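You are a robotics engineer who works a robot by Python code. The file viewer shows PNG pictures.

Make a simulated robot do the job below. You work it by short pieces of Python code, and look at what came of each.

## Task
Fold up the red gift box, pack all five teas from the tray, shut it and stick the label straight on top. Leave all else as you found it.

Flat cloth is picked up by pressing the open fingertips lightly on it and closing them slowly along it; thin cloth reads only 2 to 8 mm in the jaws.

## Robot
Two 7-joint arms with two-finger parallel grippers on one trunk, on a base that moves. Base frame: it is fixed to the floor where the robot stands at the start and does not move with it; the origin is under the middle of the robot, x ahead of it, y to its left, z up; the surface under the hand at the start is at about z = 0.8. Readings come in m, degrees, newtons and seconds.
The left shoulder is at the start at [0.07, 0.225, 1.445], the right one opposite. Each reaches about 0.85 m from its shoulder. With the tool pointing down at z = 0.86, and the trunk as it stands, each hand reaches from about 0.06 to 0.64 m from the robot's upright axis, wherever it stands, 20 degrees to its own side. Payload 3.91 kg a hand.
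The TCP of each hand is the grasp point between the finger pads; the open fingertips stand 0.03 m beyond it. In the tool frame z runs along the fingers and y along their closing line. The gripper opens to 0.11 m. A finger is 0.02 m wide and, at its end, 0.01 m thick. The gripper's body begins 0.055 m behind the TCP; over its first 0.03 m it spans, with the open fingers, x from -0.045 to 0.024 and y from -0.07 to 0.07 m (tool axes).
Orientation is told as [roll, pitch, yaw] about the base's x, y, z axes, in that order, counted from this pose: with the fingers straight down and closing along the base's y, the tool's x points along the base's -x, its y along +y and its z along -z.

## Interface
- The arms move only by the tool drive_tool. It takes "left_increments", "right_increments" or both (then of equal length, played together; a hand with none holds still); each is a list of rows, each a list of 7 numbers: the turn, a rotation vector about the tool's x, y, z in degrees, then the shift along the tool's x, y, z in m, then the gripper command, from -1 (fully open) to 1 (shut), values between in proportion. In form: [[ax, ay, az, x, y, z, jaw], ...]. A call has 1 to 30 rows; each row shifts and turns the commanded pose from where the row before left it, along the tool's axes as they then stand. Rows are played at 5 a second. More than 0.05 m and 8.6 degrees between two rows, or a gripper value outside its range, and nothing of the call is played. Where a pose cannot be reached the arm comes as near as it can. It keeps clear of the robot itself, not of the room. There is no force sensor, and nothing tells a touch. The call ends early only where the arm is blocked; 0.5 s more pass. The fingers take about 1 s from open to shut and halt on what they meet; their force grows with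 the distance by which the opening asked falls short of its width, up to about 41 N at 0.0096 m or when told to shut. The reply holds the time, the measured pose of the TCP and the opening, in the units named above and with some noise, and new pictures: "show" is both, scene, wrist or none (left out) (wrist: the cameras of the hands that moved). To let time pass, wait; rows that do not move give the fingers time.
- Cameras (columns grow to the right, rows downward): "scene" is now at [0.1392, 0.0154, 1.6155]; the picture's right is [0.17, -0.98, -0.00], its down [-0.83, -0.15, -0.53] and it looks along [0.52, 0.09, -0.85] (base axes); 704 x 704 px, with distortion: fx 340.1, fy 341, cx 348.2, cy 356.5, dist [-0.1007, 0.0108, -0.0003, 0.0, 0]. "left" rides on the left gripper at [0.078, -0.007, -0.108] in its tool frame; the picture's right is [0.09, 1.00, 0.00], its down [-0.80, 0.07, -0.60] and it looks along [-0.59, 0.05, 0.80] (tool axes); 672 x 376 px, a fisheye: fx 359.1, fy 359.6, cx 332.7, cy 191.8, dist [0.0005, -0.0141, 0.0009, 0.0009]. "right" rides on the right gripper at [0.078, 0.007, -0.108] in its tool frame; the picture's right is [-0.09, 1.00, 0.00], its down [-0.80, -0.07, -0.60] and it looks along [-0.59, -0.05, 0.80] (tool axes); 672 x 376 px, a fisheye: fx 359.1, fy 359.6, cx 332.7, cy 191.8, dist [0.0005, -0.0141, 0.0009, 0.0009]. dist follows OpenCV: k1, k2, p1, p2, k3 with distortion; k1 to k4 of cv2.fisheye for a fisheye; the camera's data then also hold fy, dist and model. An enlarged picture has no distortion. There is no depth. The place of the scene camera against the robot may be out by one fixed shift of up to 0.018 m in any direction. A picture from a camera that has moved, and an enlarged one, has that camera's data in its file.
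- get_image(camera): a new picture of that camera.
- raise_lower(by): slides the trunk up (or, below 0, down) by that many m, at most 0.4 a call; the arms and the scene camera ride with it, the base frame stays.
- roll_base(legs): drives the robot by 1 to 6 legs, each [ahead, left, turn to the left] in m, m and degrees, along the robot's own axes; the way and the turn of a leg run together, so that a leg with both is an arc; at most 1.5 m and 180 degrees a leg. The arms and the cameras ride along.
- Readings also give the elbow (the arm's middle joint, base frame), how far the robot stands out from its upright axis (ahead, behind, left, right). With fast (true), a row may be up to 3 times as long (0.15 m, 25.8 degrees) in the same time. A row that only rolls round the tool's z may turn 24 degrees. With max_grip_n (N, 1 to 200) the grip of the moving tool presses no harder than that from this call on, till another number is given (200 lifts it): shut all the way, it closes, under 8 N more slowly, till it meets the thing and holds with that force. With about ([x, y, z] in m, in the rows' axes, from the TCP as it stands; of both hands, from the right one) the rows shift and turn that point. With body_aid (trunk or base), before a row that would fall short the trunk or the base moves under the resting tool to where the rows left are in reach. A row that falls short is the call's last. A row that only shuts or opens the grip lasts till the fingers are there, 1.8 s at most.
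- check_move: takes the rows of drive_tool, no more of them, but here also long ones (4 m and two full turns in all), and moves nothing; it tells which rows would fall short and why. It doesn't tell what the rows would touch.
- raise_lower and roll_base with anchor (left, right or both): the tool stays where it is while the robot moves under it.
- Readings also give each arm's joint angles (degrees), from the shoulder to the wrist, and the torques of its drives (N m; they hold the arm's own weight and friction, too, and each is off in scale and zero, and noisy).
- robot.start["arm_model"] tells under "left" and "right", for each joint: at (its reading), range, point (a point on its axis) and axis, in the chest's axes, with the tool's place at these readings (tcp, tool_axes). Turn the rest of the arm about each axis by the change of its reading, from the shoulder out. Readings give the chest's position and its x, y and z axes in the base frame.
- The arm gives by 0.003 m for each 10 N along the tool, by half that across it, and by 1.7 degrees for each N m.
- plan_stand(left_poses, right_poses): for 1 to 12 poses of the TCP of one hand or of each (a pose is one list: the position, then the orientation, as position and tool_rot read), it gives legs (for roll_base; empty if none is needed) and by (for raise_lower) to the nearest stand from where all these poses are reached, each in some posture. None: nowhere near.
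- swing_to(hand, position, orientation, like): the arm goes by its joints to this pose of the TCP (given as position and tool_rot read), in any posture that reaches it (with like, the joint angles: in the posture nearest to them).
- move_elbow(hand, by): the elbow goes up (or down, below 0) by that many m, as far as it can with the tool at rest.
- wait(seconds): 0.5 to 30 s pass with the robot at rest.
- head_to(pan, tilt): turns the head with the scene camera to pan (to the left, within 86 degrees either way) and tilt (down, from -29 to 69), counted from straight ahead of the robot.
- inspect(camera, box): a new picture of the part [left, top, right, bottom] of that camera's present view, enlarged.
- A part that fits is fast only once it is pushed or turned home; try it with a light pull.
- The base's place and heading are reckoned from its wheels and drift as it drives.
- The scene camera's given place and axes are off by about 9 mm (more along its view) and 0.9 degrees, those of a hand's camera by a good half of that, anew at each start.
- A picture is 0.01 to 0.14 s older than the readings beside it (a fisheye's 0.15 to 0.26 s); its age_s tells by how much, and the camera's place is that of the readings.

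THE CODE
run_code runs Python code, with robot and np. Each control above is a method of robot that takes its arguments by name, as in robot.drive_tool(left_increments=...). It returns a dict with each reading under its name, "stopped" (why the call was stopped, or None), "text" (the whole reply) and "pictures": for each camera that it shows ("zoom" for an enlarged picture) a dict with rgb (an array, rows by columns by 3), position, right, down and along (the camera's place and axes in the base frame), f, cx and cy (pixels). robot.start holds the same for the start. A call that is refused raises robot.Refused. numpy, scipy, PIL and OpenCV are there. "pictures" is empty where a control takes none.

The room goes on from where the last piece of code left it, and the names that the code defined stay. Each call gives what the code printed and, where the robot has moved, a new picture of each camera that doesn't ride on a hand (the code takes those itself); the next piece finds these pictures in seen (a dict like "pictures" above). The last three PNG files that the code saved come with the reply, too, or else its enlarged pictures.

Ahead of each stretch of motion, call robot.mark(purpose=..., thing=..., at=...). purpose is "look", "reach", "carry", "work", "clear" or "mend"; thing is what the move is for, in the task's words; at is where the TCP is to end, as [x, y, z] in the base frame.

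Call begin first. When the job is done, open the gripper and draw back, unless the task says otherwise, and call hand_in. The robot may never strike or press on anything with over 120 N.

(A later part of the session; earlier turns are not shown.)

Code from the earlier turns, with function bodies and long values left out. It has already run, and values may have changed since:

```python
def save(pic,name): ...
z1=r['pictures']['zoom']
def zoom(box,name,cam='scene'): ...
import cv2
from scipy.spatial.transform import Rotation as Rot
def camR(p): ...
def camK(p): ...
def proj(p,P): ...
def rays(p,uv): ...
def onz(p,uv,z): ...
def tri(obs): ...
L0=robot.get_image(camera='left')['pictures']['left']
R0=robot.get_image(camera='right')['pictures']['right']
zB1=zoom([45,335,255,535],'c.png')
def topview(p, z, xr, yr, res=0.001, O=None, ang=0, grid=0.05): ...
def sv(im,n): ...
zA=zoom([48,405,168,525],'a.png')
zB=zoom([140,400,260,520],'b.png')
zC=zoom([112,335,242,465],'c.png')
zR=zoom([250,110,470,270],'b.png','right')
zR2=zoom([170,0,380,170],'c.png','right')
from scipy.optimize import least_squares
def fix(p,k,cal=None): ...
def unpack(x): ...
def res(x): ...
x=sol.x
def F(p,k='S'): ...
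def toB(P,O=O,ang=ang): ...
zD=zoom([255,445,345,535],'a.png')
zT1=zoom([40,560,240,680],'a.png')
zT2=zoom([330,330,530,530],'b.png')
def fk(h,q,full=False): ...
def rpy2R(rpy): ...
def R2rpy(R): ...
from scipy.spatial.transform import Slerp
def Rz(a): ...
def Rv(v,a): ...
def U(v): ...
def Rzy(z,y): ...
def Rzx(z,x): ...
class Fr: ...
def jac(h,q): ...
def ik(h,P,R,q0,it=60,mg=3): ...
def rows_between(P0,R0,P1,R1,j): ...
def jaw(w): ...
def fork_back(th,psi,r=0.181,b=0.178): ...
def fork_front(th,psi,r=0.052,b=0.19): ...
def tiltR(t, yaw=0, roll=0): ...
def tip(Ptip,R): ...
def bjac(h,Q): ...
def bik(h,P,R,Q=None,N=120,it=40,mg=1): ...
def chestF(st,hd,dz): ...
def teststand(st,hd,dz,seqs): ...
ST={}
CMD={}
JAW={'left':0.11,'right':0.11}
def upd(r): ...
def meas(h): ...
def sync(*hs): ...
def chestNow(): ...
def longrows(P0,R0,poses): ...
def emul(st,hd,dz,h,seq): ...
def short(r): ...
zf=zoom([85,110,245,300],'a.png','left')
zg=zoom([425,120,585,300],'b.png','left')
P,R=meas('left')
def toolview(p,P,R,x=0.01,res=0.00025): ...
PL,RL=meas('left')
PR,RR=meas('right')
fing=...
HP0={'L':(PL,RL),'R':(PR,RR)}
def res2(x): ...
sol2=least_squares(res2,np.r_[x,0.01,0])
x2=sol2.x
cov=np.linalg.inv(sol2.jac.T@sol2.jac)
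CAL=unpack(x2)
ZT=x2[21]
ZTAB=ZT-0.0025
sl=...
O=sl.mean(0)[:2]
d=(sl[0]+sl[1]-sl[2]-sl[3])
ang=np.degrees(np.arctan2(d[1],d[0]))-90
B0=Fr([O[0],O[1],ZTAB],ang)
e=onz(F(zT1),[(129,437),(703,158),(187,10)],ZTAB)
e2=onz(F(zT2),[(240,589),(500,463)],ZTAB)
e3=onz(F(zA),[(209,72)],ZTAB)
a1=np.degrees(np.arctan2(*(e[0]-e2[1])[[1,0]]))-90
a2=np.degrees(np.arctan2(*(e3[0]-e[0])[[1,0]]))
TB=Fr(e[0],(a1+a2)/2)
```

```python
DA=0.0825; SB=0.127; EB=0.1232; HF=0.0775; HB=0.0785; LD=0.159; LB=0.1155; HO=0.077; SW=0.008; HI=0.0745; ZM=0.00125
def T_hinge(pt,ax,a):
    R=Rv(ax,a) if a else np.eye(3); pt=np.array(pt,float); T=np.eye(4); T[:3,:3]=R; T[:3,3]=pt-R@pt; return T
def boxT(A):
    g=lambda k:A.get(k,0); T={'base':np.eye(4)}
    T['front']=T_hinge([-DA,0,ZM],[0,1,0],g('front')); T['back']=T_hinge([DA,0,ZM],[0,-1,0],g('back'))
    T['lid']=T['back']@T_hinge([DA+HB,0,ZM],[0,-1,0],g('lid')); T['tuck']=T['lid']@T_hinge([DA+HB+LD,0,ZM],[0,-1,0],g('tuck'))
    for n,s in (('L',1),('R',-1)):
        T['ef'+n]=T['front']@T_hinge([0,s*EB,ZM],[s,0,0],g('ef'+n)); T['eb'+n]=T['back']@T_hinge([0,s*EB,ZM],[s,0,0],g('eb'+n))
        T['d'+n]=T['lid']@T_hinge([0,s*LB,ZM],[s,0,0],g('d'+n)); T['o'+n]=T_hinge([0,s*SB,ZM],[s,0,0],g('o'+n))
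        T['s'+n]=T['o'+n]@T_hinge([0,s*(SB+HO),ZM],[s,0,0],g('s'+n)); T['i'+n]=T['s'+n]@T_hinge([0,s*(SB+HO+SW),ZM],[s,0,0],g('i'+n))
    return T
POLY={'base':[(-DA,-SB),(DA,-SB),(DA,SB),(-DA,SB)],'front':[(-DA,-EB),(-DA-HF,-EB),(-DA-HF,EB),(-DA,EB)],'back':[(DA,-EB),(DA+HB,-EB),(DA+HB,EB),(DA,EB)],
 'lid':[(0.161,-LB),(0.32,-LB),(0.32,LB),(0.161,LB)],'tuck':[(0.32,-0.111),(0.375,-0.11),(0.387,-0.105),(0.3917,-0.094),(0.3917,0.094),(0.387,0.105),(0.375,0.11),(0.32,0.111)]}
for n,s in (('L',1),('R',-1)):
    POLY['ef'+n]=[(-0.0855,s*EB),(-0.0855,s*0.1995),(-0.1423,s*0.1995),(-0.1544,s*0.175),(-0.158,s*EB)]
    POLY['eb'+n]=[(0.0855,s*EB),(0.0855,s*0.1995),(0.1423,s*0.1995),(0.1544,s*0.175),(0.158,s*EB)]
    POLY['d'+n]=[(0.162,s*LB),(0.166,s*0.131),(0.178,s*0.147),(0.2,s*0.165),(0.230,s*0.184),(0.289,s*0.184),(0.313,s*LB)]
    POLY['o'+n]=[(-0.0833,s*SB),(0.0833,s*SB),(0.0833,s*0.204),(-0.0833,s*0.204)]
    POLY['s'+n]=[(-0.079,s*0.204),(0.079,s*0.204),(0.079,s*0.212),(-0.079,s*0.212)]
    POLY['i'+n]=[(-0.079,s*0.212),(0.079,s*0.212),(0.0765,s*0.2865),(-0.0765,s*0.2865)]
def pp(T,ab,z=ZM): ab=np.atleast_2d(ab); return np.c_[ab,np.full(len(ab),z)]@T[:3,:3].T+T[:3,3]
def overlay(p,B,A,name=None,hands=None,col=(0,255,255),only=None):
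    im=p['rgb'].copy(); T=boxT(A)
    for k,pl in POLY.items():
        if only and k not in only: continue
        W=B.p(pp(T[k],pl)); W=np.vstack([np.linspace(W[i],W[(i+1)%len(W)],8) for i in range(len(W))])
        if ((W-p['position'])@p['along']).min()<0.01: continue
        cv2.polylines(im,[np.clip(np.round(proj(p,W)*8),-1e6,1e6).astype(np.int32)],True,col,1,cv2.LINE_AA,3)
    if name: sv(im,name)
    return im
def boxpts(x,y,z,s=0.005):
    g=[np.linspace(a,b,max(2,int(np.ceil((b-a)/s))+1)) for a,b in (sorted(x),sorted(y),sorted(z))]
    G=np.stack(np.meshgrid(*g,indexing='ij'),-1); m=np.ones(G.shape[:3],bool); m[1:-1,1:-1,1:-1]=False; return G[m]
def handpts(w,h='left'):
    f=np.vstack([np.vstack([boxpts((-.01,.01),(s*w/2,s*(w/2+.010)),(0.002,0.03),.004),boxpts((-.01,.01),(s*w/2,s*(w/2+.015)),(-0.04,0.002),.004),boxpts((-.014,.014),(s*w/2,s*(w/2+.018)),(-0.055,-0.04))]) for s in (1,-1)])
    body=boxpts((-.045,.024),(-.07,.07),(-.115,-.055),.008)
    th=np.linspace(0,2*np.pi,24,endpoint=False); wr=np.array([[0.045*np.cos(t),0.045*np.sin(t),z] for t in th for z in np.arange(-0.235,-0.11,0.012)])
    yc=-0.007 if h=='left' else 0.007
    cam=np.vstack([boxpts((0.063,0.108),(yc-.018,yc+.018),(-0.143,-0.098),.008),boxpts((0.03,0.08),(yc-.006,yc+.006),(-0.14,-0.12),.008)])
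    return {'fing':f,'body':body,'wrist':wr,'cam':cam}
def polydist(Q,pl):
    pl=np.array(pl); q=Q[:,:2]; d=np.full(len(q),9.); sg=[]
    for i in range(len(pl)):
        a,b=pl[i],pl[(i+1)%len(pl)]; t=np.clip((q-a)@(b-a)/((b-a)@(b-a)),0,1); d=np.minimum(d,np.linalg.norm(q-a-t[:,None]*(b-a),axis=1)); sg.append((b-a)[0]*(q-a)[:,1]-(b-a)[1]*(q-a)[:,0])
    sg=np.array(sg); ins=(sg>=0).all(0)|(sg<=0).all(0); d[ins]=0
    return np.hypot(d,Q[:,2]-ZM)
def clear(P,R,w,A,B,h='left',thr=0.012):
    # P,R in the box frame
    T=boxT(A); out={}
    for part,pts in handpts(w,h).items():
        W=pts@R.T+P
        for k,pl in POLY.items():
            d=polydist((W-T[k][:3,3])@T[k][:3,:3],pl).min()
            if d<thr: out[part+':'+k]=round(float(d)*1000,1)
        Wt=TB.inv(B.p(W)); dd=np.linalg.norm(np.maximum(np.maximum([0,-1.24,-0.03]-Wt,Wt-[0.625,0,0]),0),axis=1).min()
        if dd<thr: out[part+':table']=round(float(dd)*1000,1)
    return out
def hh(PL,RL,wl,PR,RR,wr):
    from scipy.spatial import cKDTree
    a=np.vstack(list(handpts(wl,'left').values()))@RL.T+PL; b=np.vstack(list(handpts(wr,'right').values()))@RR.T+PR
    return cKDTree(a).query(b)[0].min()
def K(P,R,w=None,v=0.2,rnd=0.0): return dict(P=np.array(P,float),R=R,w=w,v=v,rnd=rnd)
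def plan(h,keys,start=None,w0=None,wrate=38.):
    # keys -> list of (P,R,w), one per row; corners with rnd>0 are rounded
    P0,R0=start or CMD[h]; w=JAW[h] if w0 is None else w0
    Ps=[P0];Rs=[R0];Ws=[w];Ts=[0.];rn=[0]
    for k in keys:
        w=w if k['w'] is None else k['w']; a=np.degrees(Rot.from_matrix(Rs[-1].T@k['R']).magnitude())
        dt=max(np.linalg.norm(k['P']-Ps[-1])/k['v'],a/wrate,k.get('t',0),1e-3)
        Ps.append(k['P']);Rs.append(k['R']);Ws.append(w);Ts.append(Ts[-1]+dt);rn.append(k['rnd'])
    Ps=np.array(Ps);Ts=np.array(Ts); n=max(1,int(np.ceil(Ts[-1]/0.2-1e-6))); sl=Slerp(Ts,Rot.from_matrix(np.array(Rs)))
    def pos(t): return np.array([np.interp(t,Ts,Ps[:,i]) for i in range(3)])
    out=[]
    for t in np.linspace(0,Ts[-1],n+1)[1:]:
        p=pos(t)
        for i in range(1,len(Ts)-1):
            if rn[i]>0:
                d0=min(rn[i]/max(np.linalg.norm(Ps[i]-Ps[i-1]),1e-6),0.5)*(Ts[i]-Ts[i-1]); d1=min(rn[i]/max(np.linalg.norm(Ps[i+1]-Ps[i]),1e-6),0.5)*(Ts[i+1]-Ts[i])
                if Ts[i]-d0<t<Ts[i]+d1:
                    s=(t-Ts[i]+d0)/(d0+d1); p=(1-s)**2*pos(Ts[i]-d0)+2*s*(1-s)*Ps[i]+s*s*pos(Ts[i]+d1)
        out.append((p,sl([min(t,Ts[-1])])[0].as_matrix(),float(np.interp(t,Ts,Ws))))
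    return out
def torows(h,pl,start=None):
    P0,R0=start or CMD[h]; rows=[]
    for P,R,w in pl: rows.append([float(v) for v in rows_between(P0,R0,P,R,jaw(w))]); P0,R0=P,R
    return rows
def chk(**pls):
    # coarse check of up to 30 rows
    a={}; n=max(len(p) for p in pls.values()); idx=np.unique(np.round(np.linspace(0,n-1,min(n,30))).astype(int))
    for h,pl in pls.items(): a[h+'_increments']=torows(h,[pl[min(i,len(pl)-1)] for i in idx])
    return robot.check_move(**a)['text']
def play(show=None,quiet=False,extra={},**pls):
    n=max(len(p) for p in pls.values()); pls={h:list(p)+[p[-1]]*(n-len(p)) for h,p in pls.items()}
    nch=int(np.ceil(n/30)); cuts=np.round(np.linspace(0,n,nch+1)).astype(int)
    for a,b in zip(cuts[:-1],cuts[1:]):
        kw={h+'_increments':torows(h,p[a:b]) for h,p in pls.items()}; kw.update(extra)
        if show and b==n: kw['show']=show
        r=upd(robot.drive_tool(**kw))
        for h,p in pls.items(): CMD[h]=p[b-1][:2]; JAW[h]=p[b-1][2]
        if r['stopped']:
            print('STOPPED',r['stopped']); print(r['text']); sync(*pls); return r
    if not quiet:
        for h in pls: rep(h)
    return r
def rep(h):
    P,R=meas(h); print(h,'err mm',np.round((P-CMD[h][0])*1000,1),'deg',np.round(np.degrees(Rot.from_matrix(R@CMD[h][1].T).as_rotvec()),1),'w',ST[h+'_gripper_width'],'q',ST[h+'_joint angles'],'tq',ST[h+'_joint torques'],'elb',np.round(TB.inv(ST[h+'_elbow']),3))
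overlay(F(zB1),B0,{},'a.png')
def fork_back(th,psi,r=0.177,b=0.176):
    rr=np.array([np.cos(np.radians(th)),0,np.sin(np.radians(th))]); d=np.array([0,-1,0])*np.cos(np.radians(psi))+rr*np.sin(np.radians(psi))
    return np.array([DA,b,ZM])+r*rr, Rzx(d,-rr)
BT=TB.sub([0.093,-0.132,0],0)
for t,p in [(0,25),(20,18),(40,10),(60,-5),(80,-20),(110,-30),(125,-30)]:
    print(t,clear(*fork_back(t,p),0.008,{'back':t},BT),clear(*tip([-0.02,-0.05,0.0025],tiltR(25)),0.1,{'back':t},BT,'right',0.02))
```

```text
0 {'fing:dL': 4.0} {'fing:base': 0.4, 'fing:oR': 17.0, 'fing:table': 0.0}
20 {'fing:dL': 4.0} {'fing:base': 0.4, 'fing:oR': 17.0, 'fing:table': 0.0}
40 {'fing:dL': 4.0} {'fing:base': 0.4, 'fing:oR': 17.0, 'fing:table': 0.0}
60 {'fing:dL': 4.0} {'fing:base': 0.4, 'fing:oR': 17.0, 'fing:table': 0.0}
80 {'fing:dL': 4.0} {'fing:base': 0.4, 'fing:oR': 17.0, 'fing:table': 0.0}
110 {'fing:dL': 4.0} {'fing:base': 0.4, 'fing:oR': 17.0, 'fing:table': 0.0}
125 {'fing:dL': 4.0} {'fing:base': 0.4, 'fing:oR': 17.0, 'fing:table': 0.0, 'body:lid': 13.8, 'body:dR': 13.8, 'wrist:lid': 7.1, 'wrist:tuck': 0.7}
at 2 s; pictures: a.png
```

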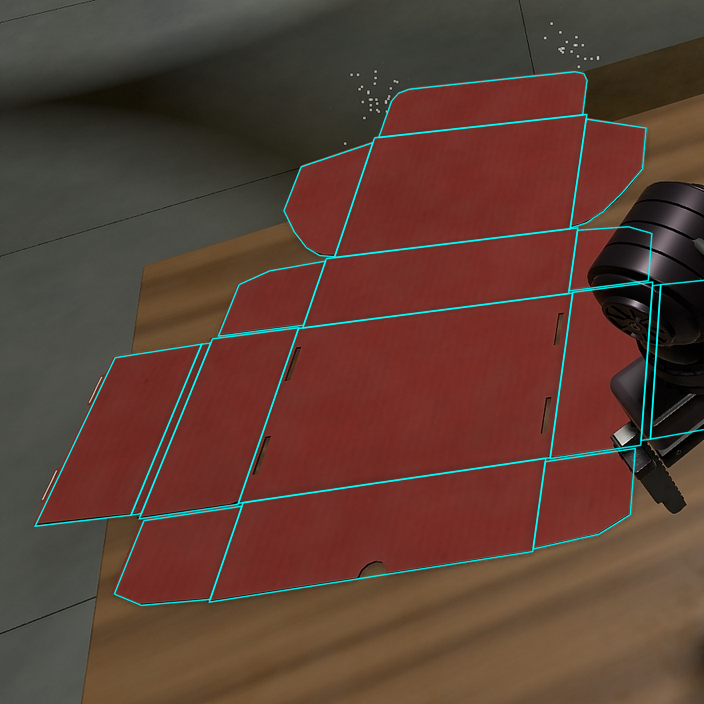

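```python
def fork_front(th,psi,r=0.052,b=0.185,cam=1):
    rr=np.array([-np.cos(np.radians(th)),0,np.sin(np.radians(th))]); d=np.array([0,-1,0])*np.cos(np.radians(psi))-rr*np.sin(np.radians(psi))
    return np.array([-DA,b,ZM])+r*rr, Rzx(d,cam*rr)
for cam in (1,):
  for t,p in [(0,25),(20,30),(40,35),(60,45),(80,50),(110,60)]:
    print(t,clear(*fork_front(t,p,cam=cam),0.008,{'back':90,'front':t},BT))
R45=tiltR(45,-90)
earb=[tip([0.06,0.19,0.04],R45),tip([-0.01,0.115,0.04],R45)]
side=[tip([0,0.27,-0.03],R45),tip([0,0.2,0.12],R45),tip([0,0.11,0.14],R45),tip([0,0.07,0.07],tiltR(25,-90)),tip([0,0.11,0.02],tiltR(0,-90))]
fpush=[tip([-0.19,0.08,0.03],tiltR(45,-10)),tip([-0.135,0.08,-0.025],tiltR(45,-10)),tip([-0.06,0.08,0.06],tiltR(45,-10))]
for st,hd,dz in [((-0.31,0.10),-25,-0.25),((-0.36,0.10),-25,-0.25),((-0.42,-0.05),-10,-0.2),((-0.42,-0.15),0,-0.2),((-0.45,-0.13),0,-0.15)]:
    print(st,hd,dz); C=chestF(st,hd,dz)
    v1=(C.p([0.55,0.33,-0.30]),C.R@tiltR(50,-20))
    for n,s in [('earb',earb),('side',side),('fpush',fpush),('all',fpush+[tip([-0.12,0.2,0.05],R45)]+side)]:
        print('  ',n,short(emul(st,hd,dz,'left',[v1]+[BT.pose(*p) for p in s]))[:150])
    v2=(C.p([0.50,0.35,-0.33]),C.R@Rzx([1,-0.5,-0.3],[0,-1,0]))
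    print('   ffork',short(emul(st,hd,dz,'left',[v1,v2]+[BT.pose(*fork_front(t,p)) for t,p in [(0,25),(40,35),(80,50),(110,60)]]))[:150])
    print('   pin',short(emul(st,hd,dz,'right',[BT.pose(*tip([-0.02,-0.05,0.003],tiltR(t))) for t in (30,15,0)]))[:150])
```

```text
0 {'fing:efL': 4.0}
20 {'fing:efL': 4.0}
40 {'fing:efL': 4.0}
60 {'fing:efL': 4.0}
80 {'fing:efL': 4.0}
110 {'fing:efL': 4.0}
(-0.31, 0.1) -25 -0.25
   earb every row is in reach
   side every row is in reach
   fpush left hand would fall short: row 2, 3 (row 2: the arm would meet the robot's body; short by 0.261 m and 19.0 degrees; another posture of the arm reache
   all left hand would fall short: row 2, 3, 5, 6 (row 2: the arm would meet the robot's body; short by 0.261 m and 19.0 degrees; another posture of the arm 
   ffork left hand would fall short: row 5, 6 (row 5: joint 7 at its end (1 is at the shoulder); short by 0.005 m and 6.0 degrees; another posture of the arm r
   pin right hand would fall short: row 3 (row 3: the arm would meet the robot's body; short by 0.009 m and 18.0 degrees; another posture of the arm reaches 
(-0.36, 0.1) -25 -0.25
   earb every row is in reach
   side every row is in reach
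   fpush left hand would fall short: row 2, 3, 4 (row 2: the arm would meet the robot's body; short by 0.183 m and 15.0 degrees; another posture of the arm rea
   all left hand would fall short: row 2, 3, 4, 5 (row 2: the arm would meet the robot's body; short by 0.183 m and 15.0 degrees; another posture of the arm 
   ffork left hand would fall short: row 5, 6 (row 5: joint 7 at its end (1 is at the shoulder); short by 0.008 m and 10.0 degrees; another posture of the arm 
   pin right hand would fall short: row 3 (row 3: the arm would meet the robot's body; short by 0.008 m and 17.0 degrees; another posture of the arm reaches 
(-0.42, -0.05) -10 -0.2
   earb every row is in reach
   side every row is in reach
   fpush left hand would fall short: row 2 (row 2: the arm would meet the robot's body; short by 0.07 m and 4.0 degrees; another posture of the arm reaches the
   all left hand would fall short: row 2 (row 2: the arm would meet the robot's body; short by 0.07 m and 4.0 degrees; another posture of the arm reaches the
   ffork left hand would fall short: row 5, 6 (row 5: joint 5, 7 at its end (1 is at the shoulder); short by 0.008 m and 9.0 degrees; another posture of the ar
   pin right hand would fall short: row 3 (row 3: the arm would meet the robot's body; short by 0.002 m and 4.0 degrees; another posture of the arm reaches t
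(-0.42, -0.15) 0 -0.2
   earb every row is in reach
   side every row is in reach
   fpush every row is in reach
   all left hand would fall short: row 5 (row 5: the arm would meet the robot's body; short by 0.128 m and 72.0 degrees; another posture of the arm reaches t
   ffork left hand would fall short: row 5, 6 (row 5: joint 5, 7 at its end (1 is at the shoulder); short by 0.007 m and 7.0 degrees; another posture of the ar
   pin every row is in reach
(-0.45, -0.13) 0 -0.15
   earb left hand would fall short: row 2 (row 2: the arm can't take that pose from this posture; short by 0.02 m and 7.0 degrees; another posture of the arm 
   side left hand would fall short: row 2 (row 2: the arm can't take that pose from this posture; short by 0.031 m and 10.0 degrees; another posture of the ar
   fpush every row is in reach
   all every row is in reach
   ffork left hand would fall short: row 6 (row 6: joint 5, 7 at its end (1 is at the shoulder); short by 0.026 m and 31.0 degrees; another posture of the arm 
   pin every row is in reach
at 2 s; pictures: scene
```

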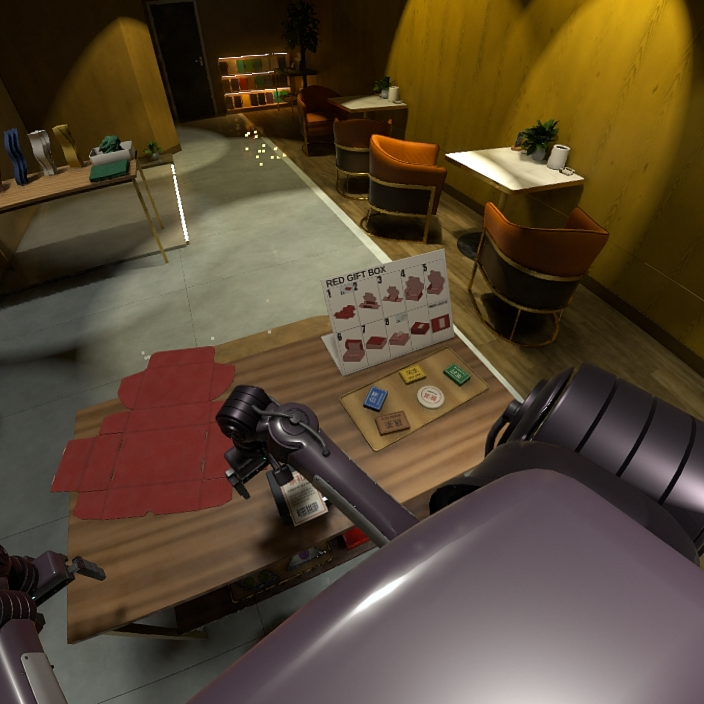

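```python
for t,p in [(0,32),(20,35),(40,40),(60,45),(80,50),(110,55)]:
    print(t,clear(*fork_front(t,p,cam=-1),0.008,{'back':90,'front':t},BT,thr=0.02))
for st,hd,dz in [((-0.31,0.10),-25,-0.25),((-0.33,0.08),-22,-0.25),((-0.33,0.10),-25,-0.28),((-0.34,0.06),-20,-0.25)]:
    print(st,hd,dz); C=chestF(st,hd,dz)
    v1=(C.p([0.55,0.33,-0.30]),C.R@tiltR(50,-20))
    v2=(C.p([0.50,0.35,-0.33]),C.R@Rzx([1,-0.5,-0.3],[0,1,0]))
    print('   ffork',short(emul(st,hd,dz,'left',[v1,v2]+[BT.pose(*fork_front(t,p,cam=-1)) for t,p in [(0,32),(40,40),(80,50),(110,55)]]))[:150])
    v2=(C.p([0.60,0.30,-0.33]),C.R@Rzx([1,-0.3,-0.3],[0,-1,0]) )
    print('   back',short(emul(st,hd,dz,'left',[v1,v2]+[BT.pose(*fork_back(t,p)) for t,p in [(0,25),(40,10),(80,-20),(120,-30)]]+[BT.pose(*p) for p in earb]))[:150])
    print('   drag',short(emul(st,hd,dz,'right',[B0.pose(*tip([-0.02,-0.05,0.06],tiltR(35))),B0.pose(*tip([-0.02,-0.05,0.0],tiltR(35)))]+[BT.pose(*tip([-0.02,-0.05,0.003],tiltR(t))) for t in (30,20,15,10)]))[:150])
```

```text
0 {'fing:efL': 4.0}
20 {'fing:efL': 4.0}
40 {'fing:efL': 4.0}
60 {'fing:efL': 4.0}
80 {'fing:efL': 4.0}
110 {'fing:efL': 4.0, 'fing:oL': 15.6}
(-0.31, 0.1) -25 -0.25
   ffork every row is in reach
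   back every row is in reach
   drag right hand would fall short: row 6 (row 6: the arm would meet the robot's body; short by 0.003 m and 5.0 degrees; another posture of the arm reaches t
(-0.33, 0.08) -22 -0.25
   ffork every row is in reach
   back every row is in reach
   drag right hand would fall short: row 6 (row 6: the arm would meet the robot's body; short by 0.004 m and 7.0 degrees; another posture of the arm reaches t
(-0.33, 0.1) -25 -0.28
   ffork every row is in reach
   back every row is in reach
   drag right hand would fall short: row 4, 5, 6 (row 4: the arm would meet the robot's body; short by 0.004 m and 9.0 degrees; another posture of the arm rea
(-0.34, 0.06) -20 -0.25
   ffork every row is in reach
   back every row is in reach
   drag right hand would fall short: row 6 (row 6: the arm would meet the robot's body; short by 0.003 m and 6.0 degrees; another posture of the arm reaches t
at 2 s; pictures: scene
```

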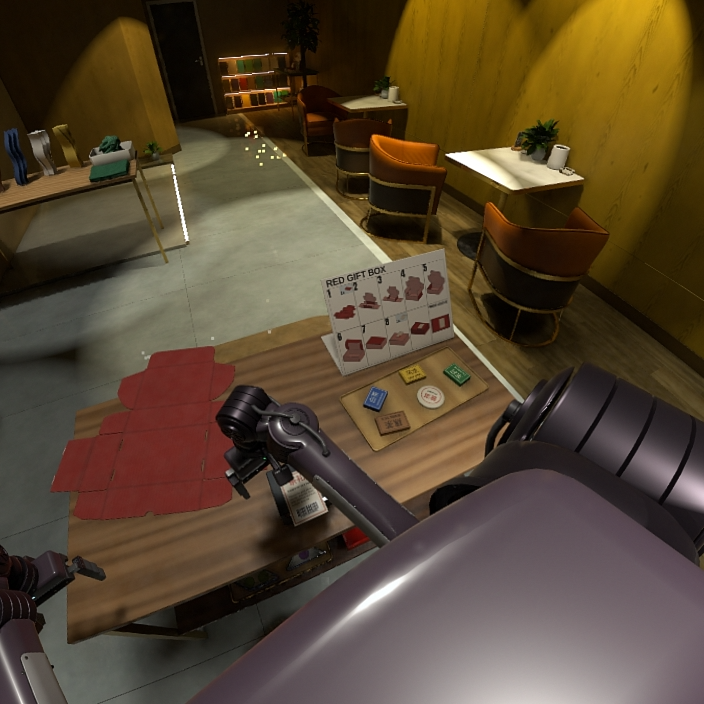

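```python
def leg_to(xy,hd):
    x,y,h=ST['robot x, y, heading']; d=Rz(-h)[:2,:2]@(np.array(xy[:2])-[x,y]); th=(hd-h+180)%360-180; t=np.radians(th)/2
    v=Rz(-th/2)[:2,:2]@d*(t/np.sin(t) if abs(t)>1e-6 else 1); return [float(v[0]),float(v[1]),float(th)]
lg=leg_to(TB.p([-0.325,0.09,0]),TB.ang-24); print(lg)
robot.mark(purpose='reach',thing='red gift box',at=[float(v) for v in B0.p([0.01,-0.05,0.03])])
r=upd(robot.roll_base(legs=[lg])); print(r['text']); sync()
r=upd(robot.head_to(pan=8,tilt=55)); S2=r['pictures']['scene']
print(TB.inv(ST['robot x, y, heading'][:2]+[0]),ST['robot x, y, heading'][2]-TB.ang)
overlay(F(S2),B0,{},'a.png')
```

```text
[-0.015648663357154785, 0.6265031929646929, -43.62107964818415]
clock: 6.0
left_position: [0.7483, 0.433, 0.9767]
left_tool_rot: [-0.1, 0.1, -43.4]
left_gripper_width: 0.1101
left_joint angles: [7.3, 0.6, 5.5, 88.7, -0.3, -96.0, -5.2]
left_joint torques: [13.06, 1.46, -0.27, 6.49, 0.05, -0.05, -0.01]
left_elbow: [0.46, 0.656, 1.1501]
right_position: [0.4194, 0.186, 1.0134]
right_tool_rot: [-0.1, 0.2, -43.4]
right_gripper_width: 0.11
right_joint angles: [-3.7, -4.8, -5.5, 105.7, -22.9, -103.5, 27.5]
right_joint torques: [7.13, -2.17, -0.52, 7.98, -0.01, -0.06, 0.08]
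right_elbow: [0.127, 0.388, 1.1458]
trunk travel left (down, up): [-0.94, 0.0]
robot x, y, heading: [0.2141, 0.5784, -43.4]
stands out: [0.535, 0.265, 0.335, 0.283]
chest position: [0.216, 0.5744, 1.4451]
chest axes: [[0.7263, -0.6873, -0.0031], [0.6873, 0.7264, -0.0009], [0.0029, -0.0015, 1.0]]
head pan, tilt: [-44.9, 47.9]
[-0.3314  0.094  -0.796 ] -23.47892035181585
at 8 s; pictures: scene, a.png
```

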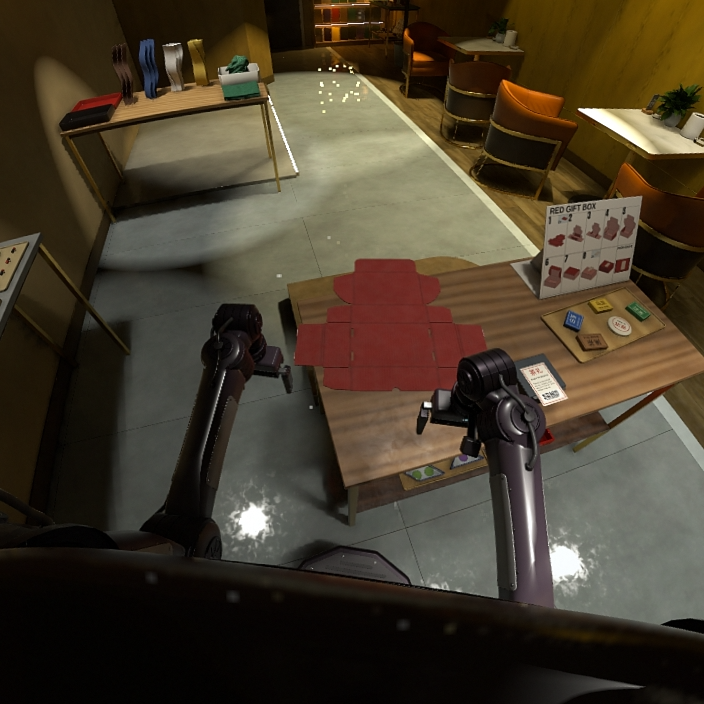

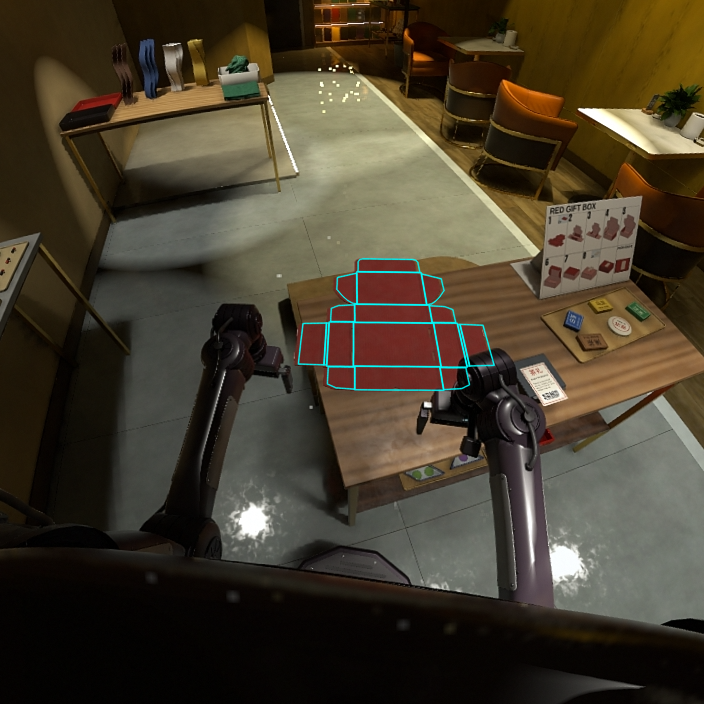

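```python
def fix(p,k,cal=None):
    c=(cal or CAL)[k]; q=dict(p); Rm=camR(p); Rn=Rm@Rot.from_rotvec(c[:3]).as_matrix()
    q['right'],q['down'],q['along']=Rn.T
    q['position']=np.array(p['position'])+Rm@c[3:6]+(Rz(p.get('hd',0))@c[6:9] if len(c)>6 else 0); return q
def zoom(box,name=None,cam='scene'):
    r=robot.inspect(camera=cam,box=[int(b) for b in box]); z=dict(r['pictures']['zoom']); z['hd']=ST['robot x, y, heading'][2]; z['k']={'scene':'S','left':'L','right':'R'}[cam]
    if name: save(z,name)
    return z
def pic(cam,name=None):
    z=dict(robot.get_image(camera=cam)['pictures'][cam]); z['hd']=ST['robot x, y, heading'][2]; z['k']={'scene':'S','left':'L','right':'R'}[cam]
    if name: save(z,name)
    return z
def F(p,k=None): return fix(p,k or p.get('k','S'))
y1=zoom([285,240,495,450],'a.png'); y2=zoom([300,370,480,550],'b.png'); y3=zoom([490,330,590,430],'c.png')
```

```text
at 8 s; pictures: a.png, b.png, c.png
```

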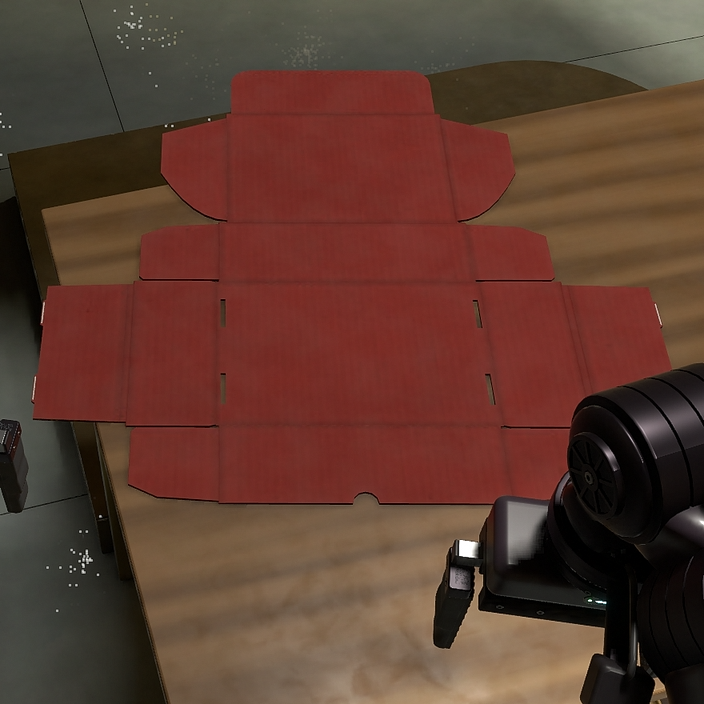

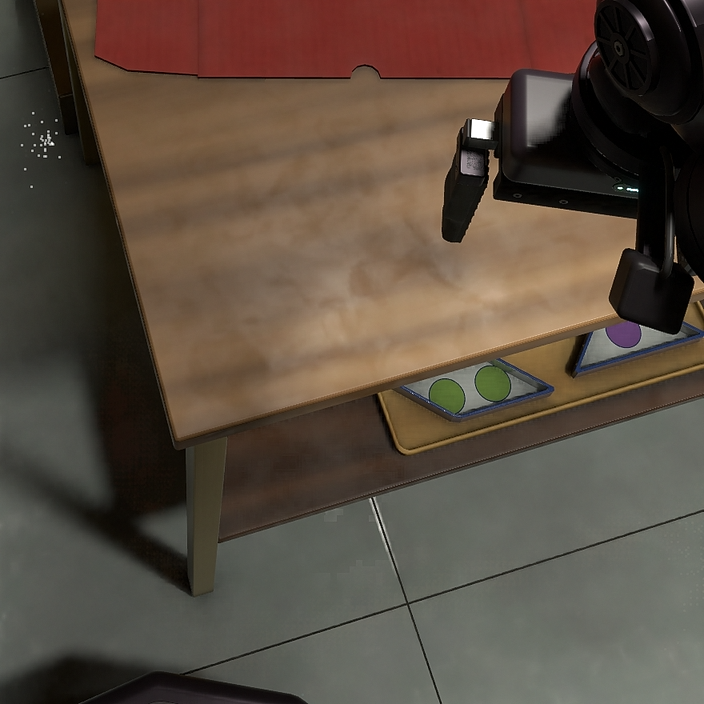

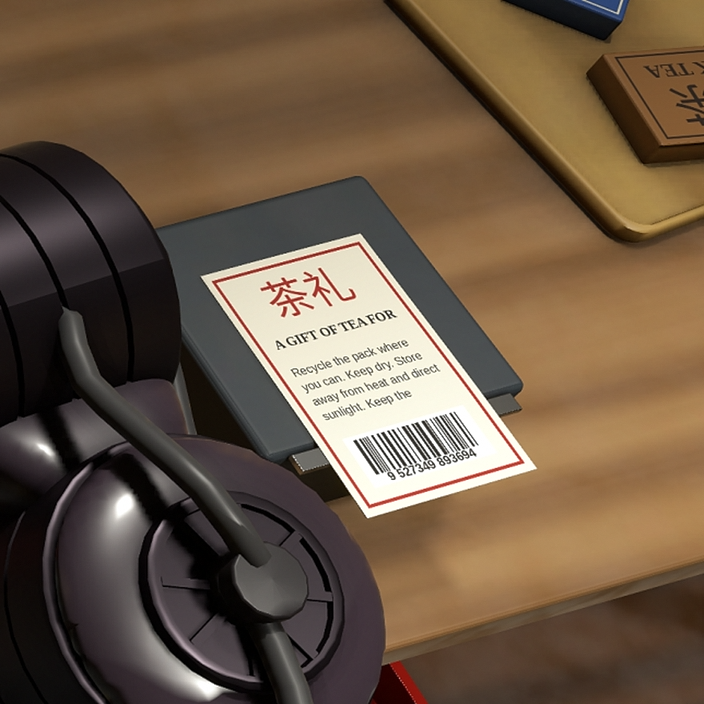

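```python
SLOT=np.array([[0.0433,0.1193],[-0.0433,0.1193],[0.0433,-0.1193],[-0.0433,-0.1193]])
def fit2d(M,W):
    M=np.array(M)[:,:2];W=np.array(W); z=W[:,2].mean(); W=W[:,:2]; m,w=M.mean(0),W.mean(0); H=(M-m).T@(W-w); a=np.degrees(np.arctan2(H[0,1]-H[1,0],H[0,0]+H[1,1]))
    o=w-Rz(a)[:2,:2]@m; rs=W-(M@Rz(a)[:2,:2].T+o); sc=np.linalg.norm(W-w)/np.linalg.norm(M-m); return o,a,np.abs(rs).max(),sc
M=list(SLOT)+[(-0.076,0.2865),(0.077,0.2865),(0.077,-0.2865),(0.289,0.184),(0.289,-0.184),(-0.16,0.1232)]
W=onz(F(y1),[(223,313),(223,388),(477,314),(490,389),(33,418),(48,286),(650,288),(162,134),(508,134),(219,502)],ZT)
o,a,e_,sc=fit2d(M,W); print(o,a,e_,sc); Bn=Fr([o[0],o[1],ZTAB],a)
TBn=Bn.sub(B0.inv(TB.o),TB.ang-B0.ang); print(TBn,TB)
print(TBn.inv(onz(F(y2),[(176,441),(610,315),(61,0)],ZTAB)),TBn.inv(onz(F(y1),[(42,209)],ZTAB)))
lab=TBn.inv(onz(F(y3),[(201,276),(360,234),(537,468),(368,517)],ZTAB+0.0732)); print(lab)
print(TBn.inv(onz(F(y3),[(362,176),(523,388),(270,460)],ZTAB+0.073)))
TB=TBn; B0=Bn; BT=TB.sub([0.093,-0.132,0],0)
print(TB.inv(ST['robot x, y, heading'][:2]+[0]),ST['robot x, y, heading'][2]-TB.ang)
C=chestNow()
preR=B0.pose(*tip([-0.06,-0.05,0.12],tiltR(35)))
preL=(C.p([0.56,0.36,-0.47]),C.R@Rzx([1,-0.3,-0.6],[-0.3,-0.7,-0.6]))
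pR=plan('right',[K(*preR,w=0.10)]); pL=plan('left',[K(*preL,w=0.06)])
print(len(pR),len(pL),chk(left=pL,right=pR),C.inv(preR[0]))
```

```text
[0.7564 0.0341] -35.12187122052162 0.002452278285097198 1.0043554393127194
Fr([0.4963 0.3842 0.796 ],-19.66) Fr([0.4938 0.3772 0.796 ],-19.92)
[[-0.0027  0.0017  0.    ]
 [-0.0006 -0.2946  0.    ]
 [ 0.335   0.0035  0.    ]] [[0.6169 0.0024 0.    ]]
[[ 0.146  -0.5224  0.0732]
 [ 0.1472 -0.5987  0.0732]
 [ 0.0322 -0.6007  0.0732]
 [ 0.031  -0.5241  0.0732]]
[[ 0.1733 -0.6174  0.073 ]
 [ 0.0648 -0.6183  0.073 ]
 [ 0.0628 -0.5017  0.073 ]]
[-0.331   0.0881 -0.796 ] -23.73852211095128
8 10 every row is in reach [ 0.6963 -0.0806 -0.5024]
at 8 s; pictures: scene
```

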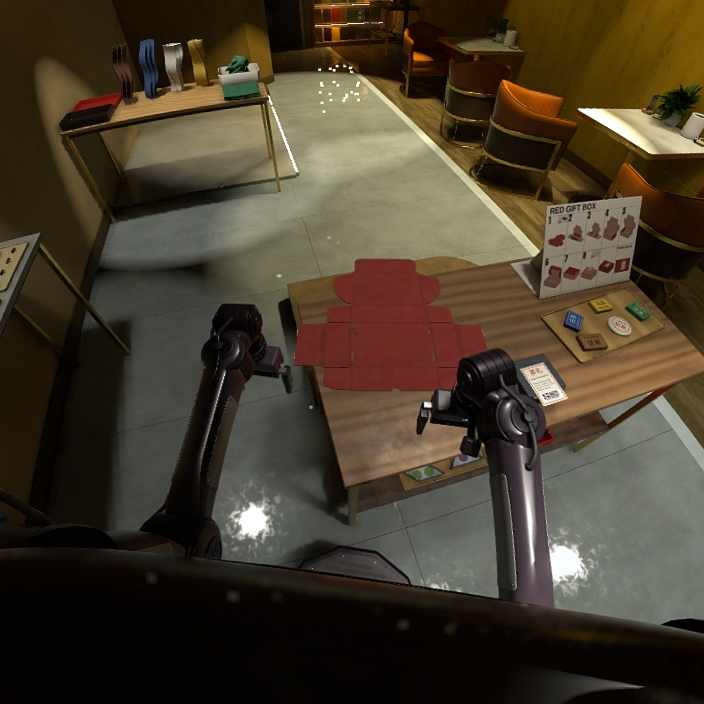

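```python
def mark(purpose,thing,at): robot.mark(purpose=purpose,thing=thing,at=[float(v) for v in at])
mark('reach','red gift box',preR[0])
play(left=pL,right=pR)
wr1=pic('right'); 
r=upd(robot.raise_lower(by=-0.24,anchor='both')); print(r['text'])
rep('left');rep('right')
wr2=pic('right','a.png'); overlay(F(wr2),B0,{},'a.png'); wl=pic('left'); overlay(F(wl),B0,{},'b.png')
```

```text
left err mm [-1.4 -1.1  1. ] deg [-0.1  0.2  0. ] w 0.0599 q [15.8, -9.1, 59.9, 72.9, -56.8, -39.8, 25.9] tq [12.99, 5.23, -2.37, 5.14, -0.41, 1.14, -0.01] elb [-0.107  0.199  0.364]
right err mm [-1.1  0.   0. ] deg [-0.1 -0.2 -0.3] w 0.1 q [37.3, -0.8, -28.9, 39.5, -5.9, -39.4, 26.2] tq [17.4, -2.91, 1.21, 7.32, 0.45, 0.66, 0.04] elb [-0.174 -0.215  0.423]
clock: 13.6
left_position: [0.8675, 0.4504, 0.9745]
left_tool_rot: [-54.3, -30.8, 9.5]
left_gripper_width: 0.0599
left_joint angles: [16.8, -11.4, 60.6, 81.7, -61.6, -45.3, 33.0]
left_joint torques: [13.08, 5.12, -2.81, 5.37, -0.28, 1.3, -0.03]
left_elbow: [0.4575, 0.5977, 1.1184]
left hand out of reach, approached as far as the arm can: row 1
right_position: [0.663, 0.038, 0.9416]
right_tool_rot: [0.2, -35.3, -35.2]
right_gripper_width: 0.1
right_joint angles: [34.9, 2.0, -27.9, 51.8, -8.8, -48.0, 28.0]
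right_joint torques: [17.05, -2.66, 1.43, 7.74, 0.61, 0.62, 0.05]
right_elbow: [0.2414, 0.2373, 1.1645]
trunk travel left (down, up): [-0.895, 0.045]
robot x, y, heading: [0.2142, 0.5784, -43.4]
stands out: [0.732, 0.265, 0.459, 0.297]
chest position: [0.2169, 0.5734, 1.4004]
chest axes: [[0.7263, -0.6873, -0.0041], [0.6873, 0.7263, -0.0007], [0.0035, -0.0024, 1.0]]
head pan, tilt: [7.9, 54.9]
left err mm [-1.  -0.9  1.3] deg [-0.1  0.2  0. ] w 0.0599 q [16.8, -11.4, 60.6, 81.7, -61.6, -45.3, 33.0] tq [13.08, 5.12, -2.81, 5.37, -0.28, 1.3, -0.03] elb [-0.108  0.188  0.322]
right err mm [-1.5  0.3  1. ] deg [-0.  -0.3  0. ] w 0.1 q [34.9, 2.0, -27.9, 51.8, -8.8, -48.0, 28.0] tq [17.05, -2.66, 1.43, 7.74, 0.61, 0.62, 0.05] elb [-0.191 -0.224  0.369]
at 14 s; pictures: scene, a.png, b.png
```

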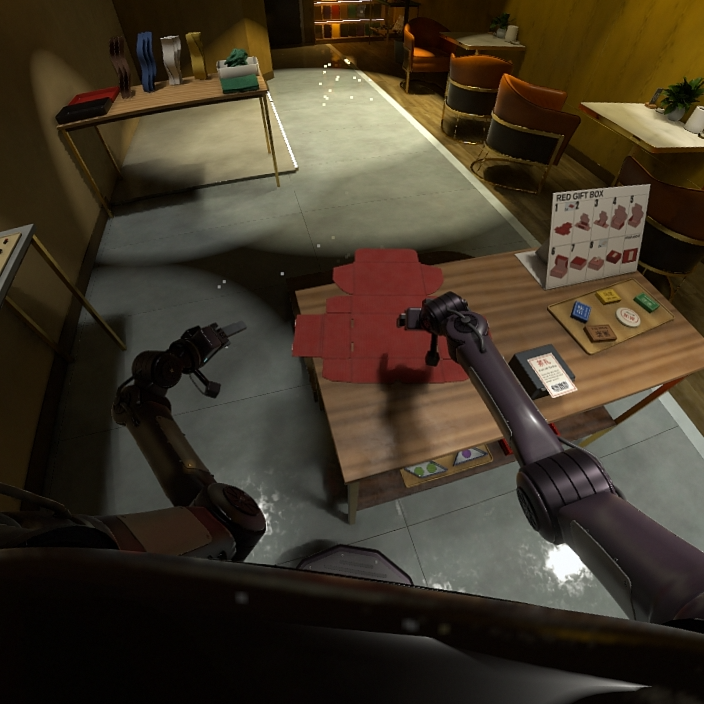

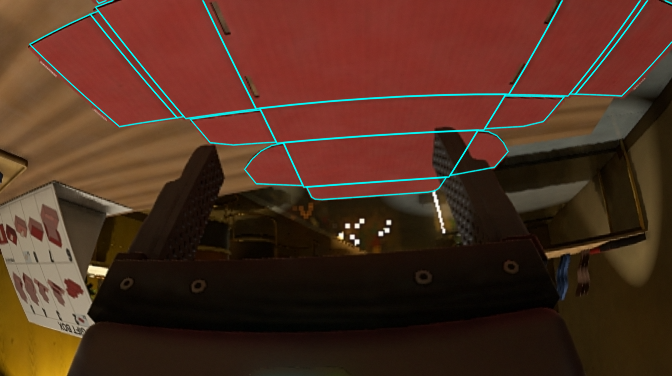

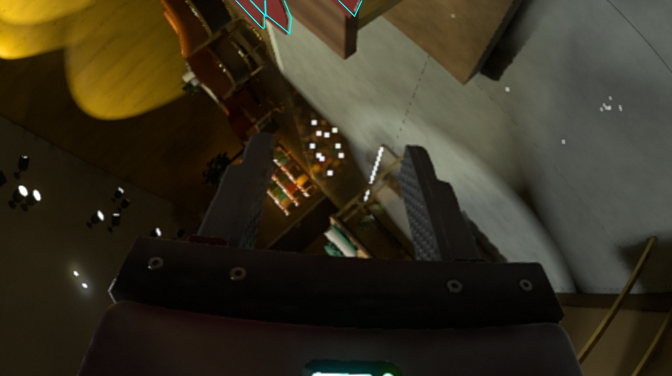

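```python
w1=zoom([170,0,300,130],'a.png','right'); w2=zoom([470,0,600,130],'b.png','right')
C=chestNow(); C2=Fr(C.o+[0,0,-0.195],R=C.R)
P,R=fork_back(0,25)
preF=BT.pose(P-0.16*R[:,2]+[0.03,0,0.06],R)
Q,e,mg,pts=bik('left',*C2.ipose(*preF)); ok=np.where(e<1e-3)[0]
for i in ok[np.argsort(Q[ok,2])][::8]: print(np.round(Q[i]),round(mg[i]),np.round(TB.inv(C2.p(pts[i,3])),2),np.round(TB.inv(C2.p(pts[i,4])),2))
print(TB.inv(preF[0]))
```

```text
[  65.   54. -144.   58.   79.   15. -164.] 3 [0.07 0.41 0.31] [0.19 0.42 0.06]
[  58.   59. -126.   62.   70.   25. -170.] 2 [0.05 0.44 0.31] [0.18 0.41 0.06]
[  57.   59. -125.   63.   69.   26. -170.] 2 [0.05 0.44 0.31] [0.18 0.41 0.06]
[  57.   60. -124.   63.   69.   27. -171.] 1 [0.05 0.44 0.31] [0.18 0.41 0.06]
[ 30.  65. -79.  71.  43.  41. 170.] 2 [-0.    0.47  0.29] [0.17 0.39 0.07]
[  3.  58. -29.  76.   3.  47. 142.] 30 [-0.05  0.48  0.24] [0.17 0.39 0.1 ]
[ -1.  49. -10.  74. -23.  46. 124.] 48 [-0.07  0.46  0.21] [0.19 0.4  0.11]
[  0.  41.   3.  70. -45.  40. 108.] 39 [-0.08  0.43  0.18] [0.2  0.41 0.11]
[  4.  33.  14.  66. -62.  32.  96.] 22 [-0.07  0.4   0.16] [0.2  0.42 0.1 ]
[ 12.  22.  34.  57. -81.  12.  82.] 3 [-0.06  0.35  0.15] [0.21 0.43 0.08]
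[ 13.  21.  36.  57. -83.  10.  81.] 1 [-0.06  0.34  0.14] [0.21 0.43 0.07]
[0.3149 0.189  0.0613]
at 14 s; pictures: a.png, b.png
```

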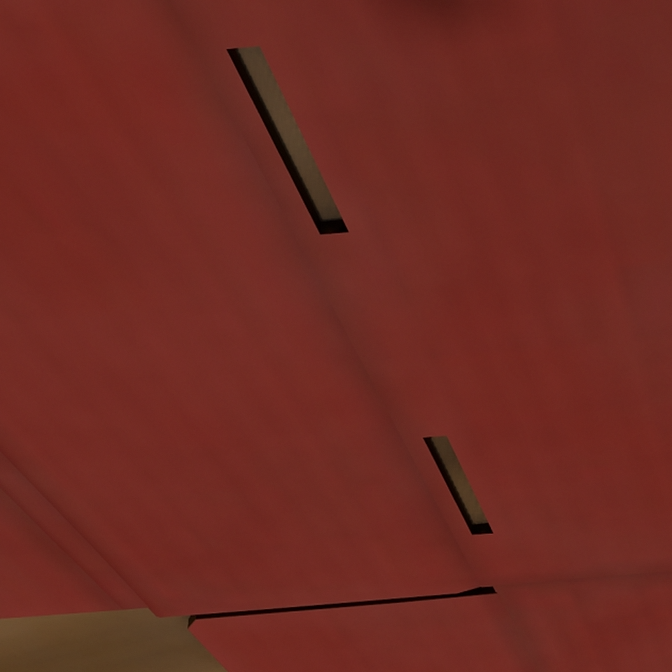

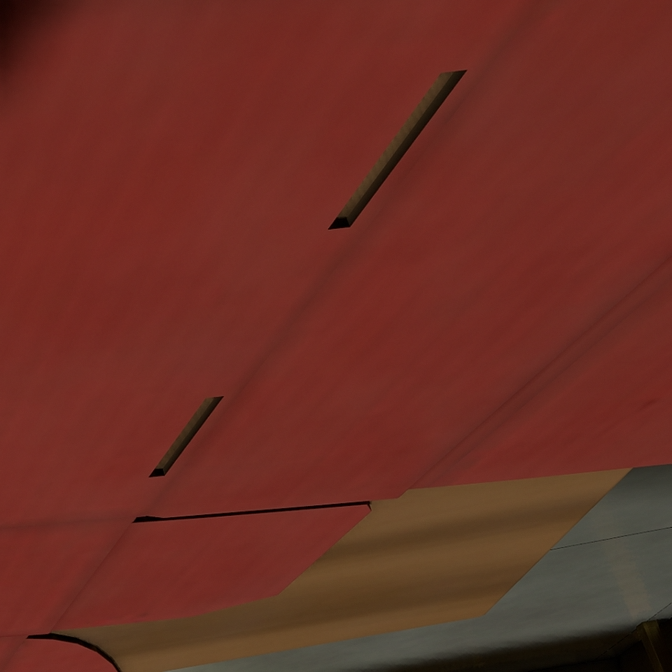

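```python
pa=[(227,49),(260,47),(319,234),(348,232),(423,437),(444,436),(470,534),(493,533)]
pb=[(466,70),(440,72),(351,227),(329,229),(223,396),(207,398),(164,475),(149,477)]
for z in (0.7965,0.7985,0.8005):
    A_=B0.inv(onz(F(w1),pa,z)); B_=B0.inv(onz(F(w2),pb,z)); print(z,'span',B_[:,1].mean()-A_[:,1].mean(),'centre',(A_.mean(0)+B_.mean(0))/2,'len',A_[4:,0].mean()-A_[:4,0].mean())
print(A_,B_)
print('thick',np.linalg.norm(np.subtract(*onz(F(w1),[(333,233),(333,219)],0.7985))))
up=(preF[0]+[0,0,0.195],preF[1])
mark('reach','red gift box',up[0])
Q,e,mg,pts=bik('left',*C.ipose(*up),Q=np.array([[-1,49,-10,74,-23,46,124.]])); print(Q,e)
r=upd(robot.swing_to(hand='left',position=[float(v) for v in up[0]],orientation=[float(v) for v in R2rpy(up[1])],like=[float(v) for v in Q[0]])); print(r['stopped']); CMD['left']=up; rep('left')
r=upd(robot.raise_lower(by=-0.195,anchor='right')); print(r['text']); sync('left'); rep('right')
```

```text
0.7965 span 0.245651742508958 centre [0.0052 0.002  0.0005] len 0.08836909905561233
0.7985 span 0.24303910564431075 centre [0.003  0.0015 0.0025] len 0.08742924671208613
0.8005 span 0.24042646877966356 centre [0.0007 0.0011 0.0045] len 0.08648939436855985
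[[-0.0598 -0.1213  0.0045]
 [-0.0596 -0.1167  0.0045]
 [-0.0258 -0.1215  0.0045]
 [-0.0257 -0.1168  0.0045]
 [ 0.0267 -0.1213  0.0045]
 [ 0.027  -0.1171  0.0045]
 [ 0.0605 -0.1217  0.0045]
 [ 0.0609 -0.1166  0.0045]] [[-0.0594  0.1237  0.0045]
 [-0.0596  0.1189  0.0045]
 [-0.0253  0.124   0.0045]
 [-0.0254  0.1193  0.0045]
 [ 0.0272  0.1233  0.0045]
 [ 0.0275  0.1192  0.0045]
 [ 0.0609  0.1231  0.0045]
 [ 0.0613  0.1189  0.0045]]
thick 0.0030467080446349966
[[ -1.238   49.4334 -10.31    74.2483 -23.0855  45.5243 123.6904]] [0.]
None
left err mm [ 0.1 -0.2 -1.1] deg [-0.3 -0.   0.1] w 0.0599 q [-2.2, 49.3, -9.4, 75.2, -23.0, 45.2, 123.6] tq [10.2, 16.77, 5.39, 3.88, 0.71, 1.32, -0.03] elb [-0.078  0.466  0.403]
clock: 19.8
left_position: [0.8557, 0.456, 0.8562]
left_tool_rot: [-90.3, -0.1, 5.5]
left_gripper_width: 0.0599
left_joint angles: [-2.0, 49.4, -9.5, 75.1, -22.9, 45.3, 123.7]
left_joint torques: [11.04, 17.35, 5.3, 4.28, 0.87, 1.22, 0.03]
left_elbow: [0.5796, 0.8488, 1.006]
right_position: [0.6643, 0.0373, 0.9415]
right_tool_rot: [0.2, -35.2, -35.4]
right_gripper_width: 0.1
right_joint angles: [38.0, -1.0, -15.1, 76.4, -20.8, -77.3, 28.9]
right_joint torques: [17.64, -2.74, 1.3, 8.21, 0.32, 0.47, 0.03]
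right_elbow: [0.2607, 0.2367, 0.9807]
trunk travel left (down, up): [-0.7, 0.24]
robot x, y, heading: [0.2142, 0.5785, -43.4]
stands out: [0.731, 0.265, 0.553, 0.279]
chest position: [0.2166, 0.5741, 1.2056]
chest axes: [[0.7263, -0.6874, -0.004], [0.6874, 0.7263, -0.0017], [0.0041, -0.0015, 1.0]]
head pan, tilt: [7.9, 54.9]
right err mm [-0.2 -0.4  0.9] deg [ 0.  -0.3 -0.2] w 0.1 q [38.0, -1.0, -15.1, 76.4, -20.8, -77.3, 28.9] tq [17.64, -2.74, 1.3, 8.21, 0.32, 0.47, 0.03] elb [-0.172 -0.218  0.185]
at 20 s; pictures: scene
```

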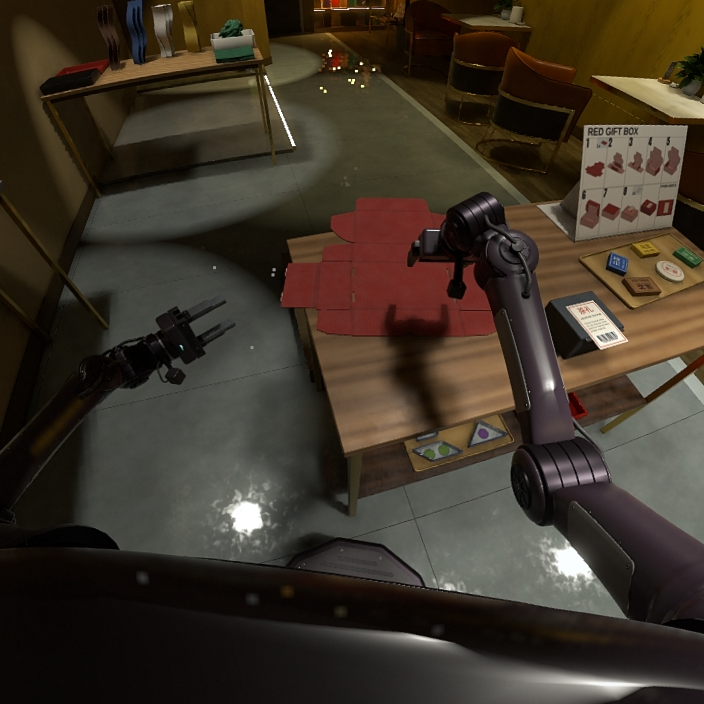

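```python
ZTAB=0.7995; ZT=0.8015
for f in (TB,B0,BT): f.o[2]=ZTAB
def low(pt,R,wx=0.009):
    # pose whose lowest fingertip edge is at pt
    sx=-np.sign(R[2,0]) if abs(R[2,0])>0.02 else 0
    return np.array(pt,float)-R@[sx*wx,0,0.03],R
def tq(h,n=6):
    return np.array(ST[h+'_joint torques'])
def force(h,t0,t1=None):
    t1=tq(h) if t1 is None else t1
    P,Rt,pts,J=jac(h,ST[h+'_joint angles']); 
    return chestNow().R@np.linalg.lstsq(J[:3].T,(t1-t0),rcond=None)[0]   # force the hand puts on the world
PINa,PINb=0.005,-0.05
p1=B0.pose(*low([PINa,PINb,0.010],tiltR(35))); p2=B0.pose(*low([PINa,PINb,0.0],tiltR(35)))
pR=plan('right',[K(p1[0]+[0,0,0.03],p1[1],rnd=0.03),K(*p1,v=0.08)]); print(chk(right=pR+plan('right',[K(*p2,v=0.02)],start=p1)))
mark('reach','red gift box',p2[0])
play(right=pR); t0=tq('right')
play(right=plan('right',[K(*p2,v=0.02)])); print(force('right',t0))
zoom([380,190,520,330],'a.png')
```

```text
every row is in reach
right err mm [-1.2 -0.9 -0.2] deg [-0.1 -0.3 -0.1] w 0.1 q [52.3, -4.1, -21.9, 36.3, -11.5, -51.3, 24.7] tq [20.14, -2.62, 1.1, 8.08, 0.49, 0.65, 0.04] elb [-0.121 -0.223  0.237]
right err mm [-2.4 -0.7  3.7] deg [-0.2 -0.2 -0.2] w 0.1 q [52.8, -4.4, -22.2, 34.2, -11.0, -49.7, 24.4] tq [17.52, -2.64, 1.03, 6.32, 0.13, 0.39, 0.02] elb [-0.118 -0.221  0.241]
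[ 1.0321 -0.1292 -4.2533]
at 22 s; pictures: scene, a.png
```

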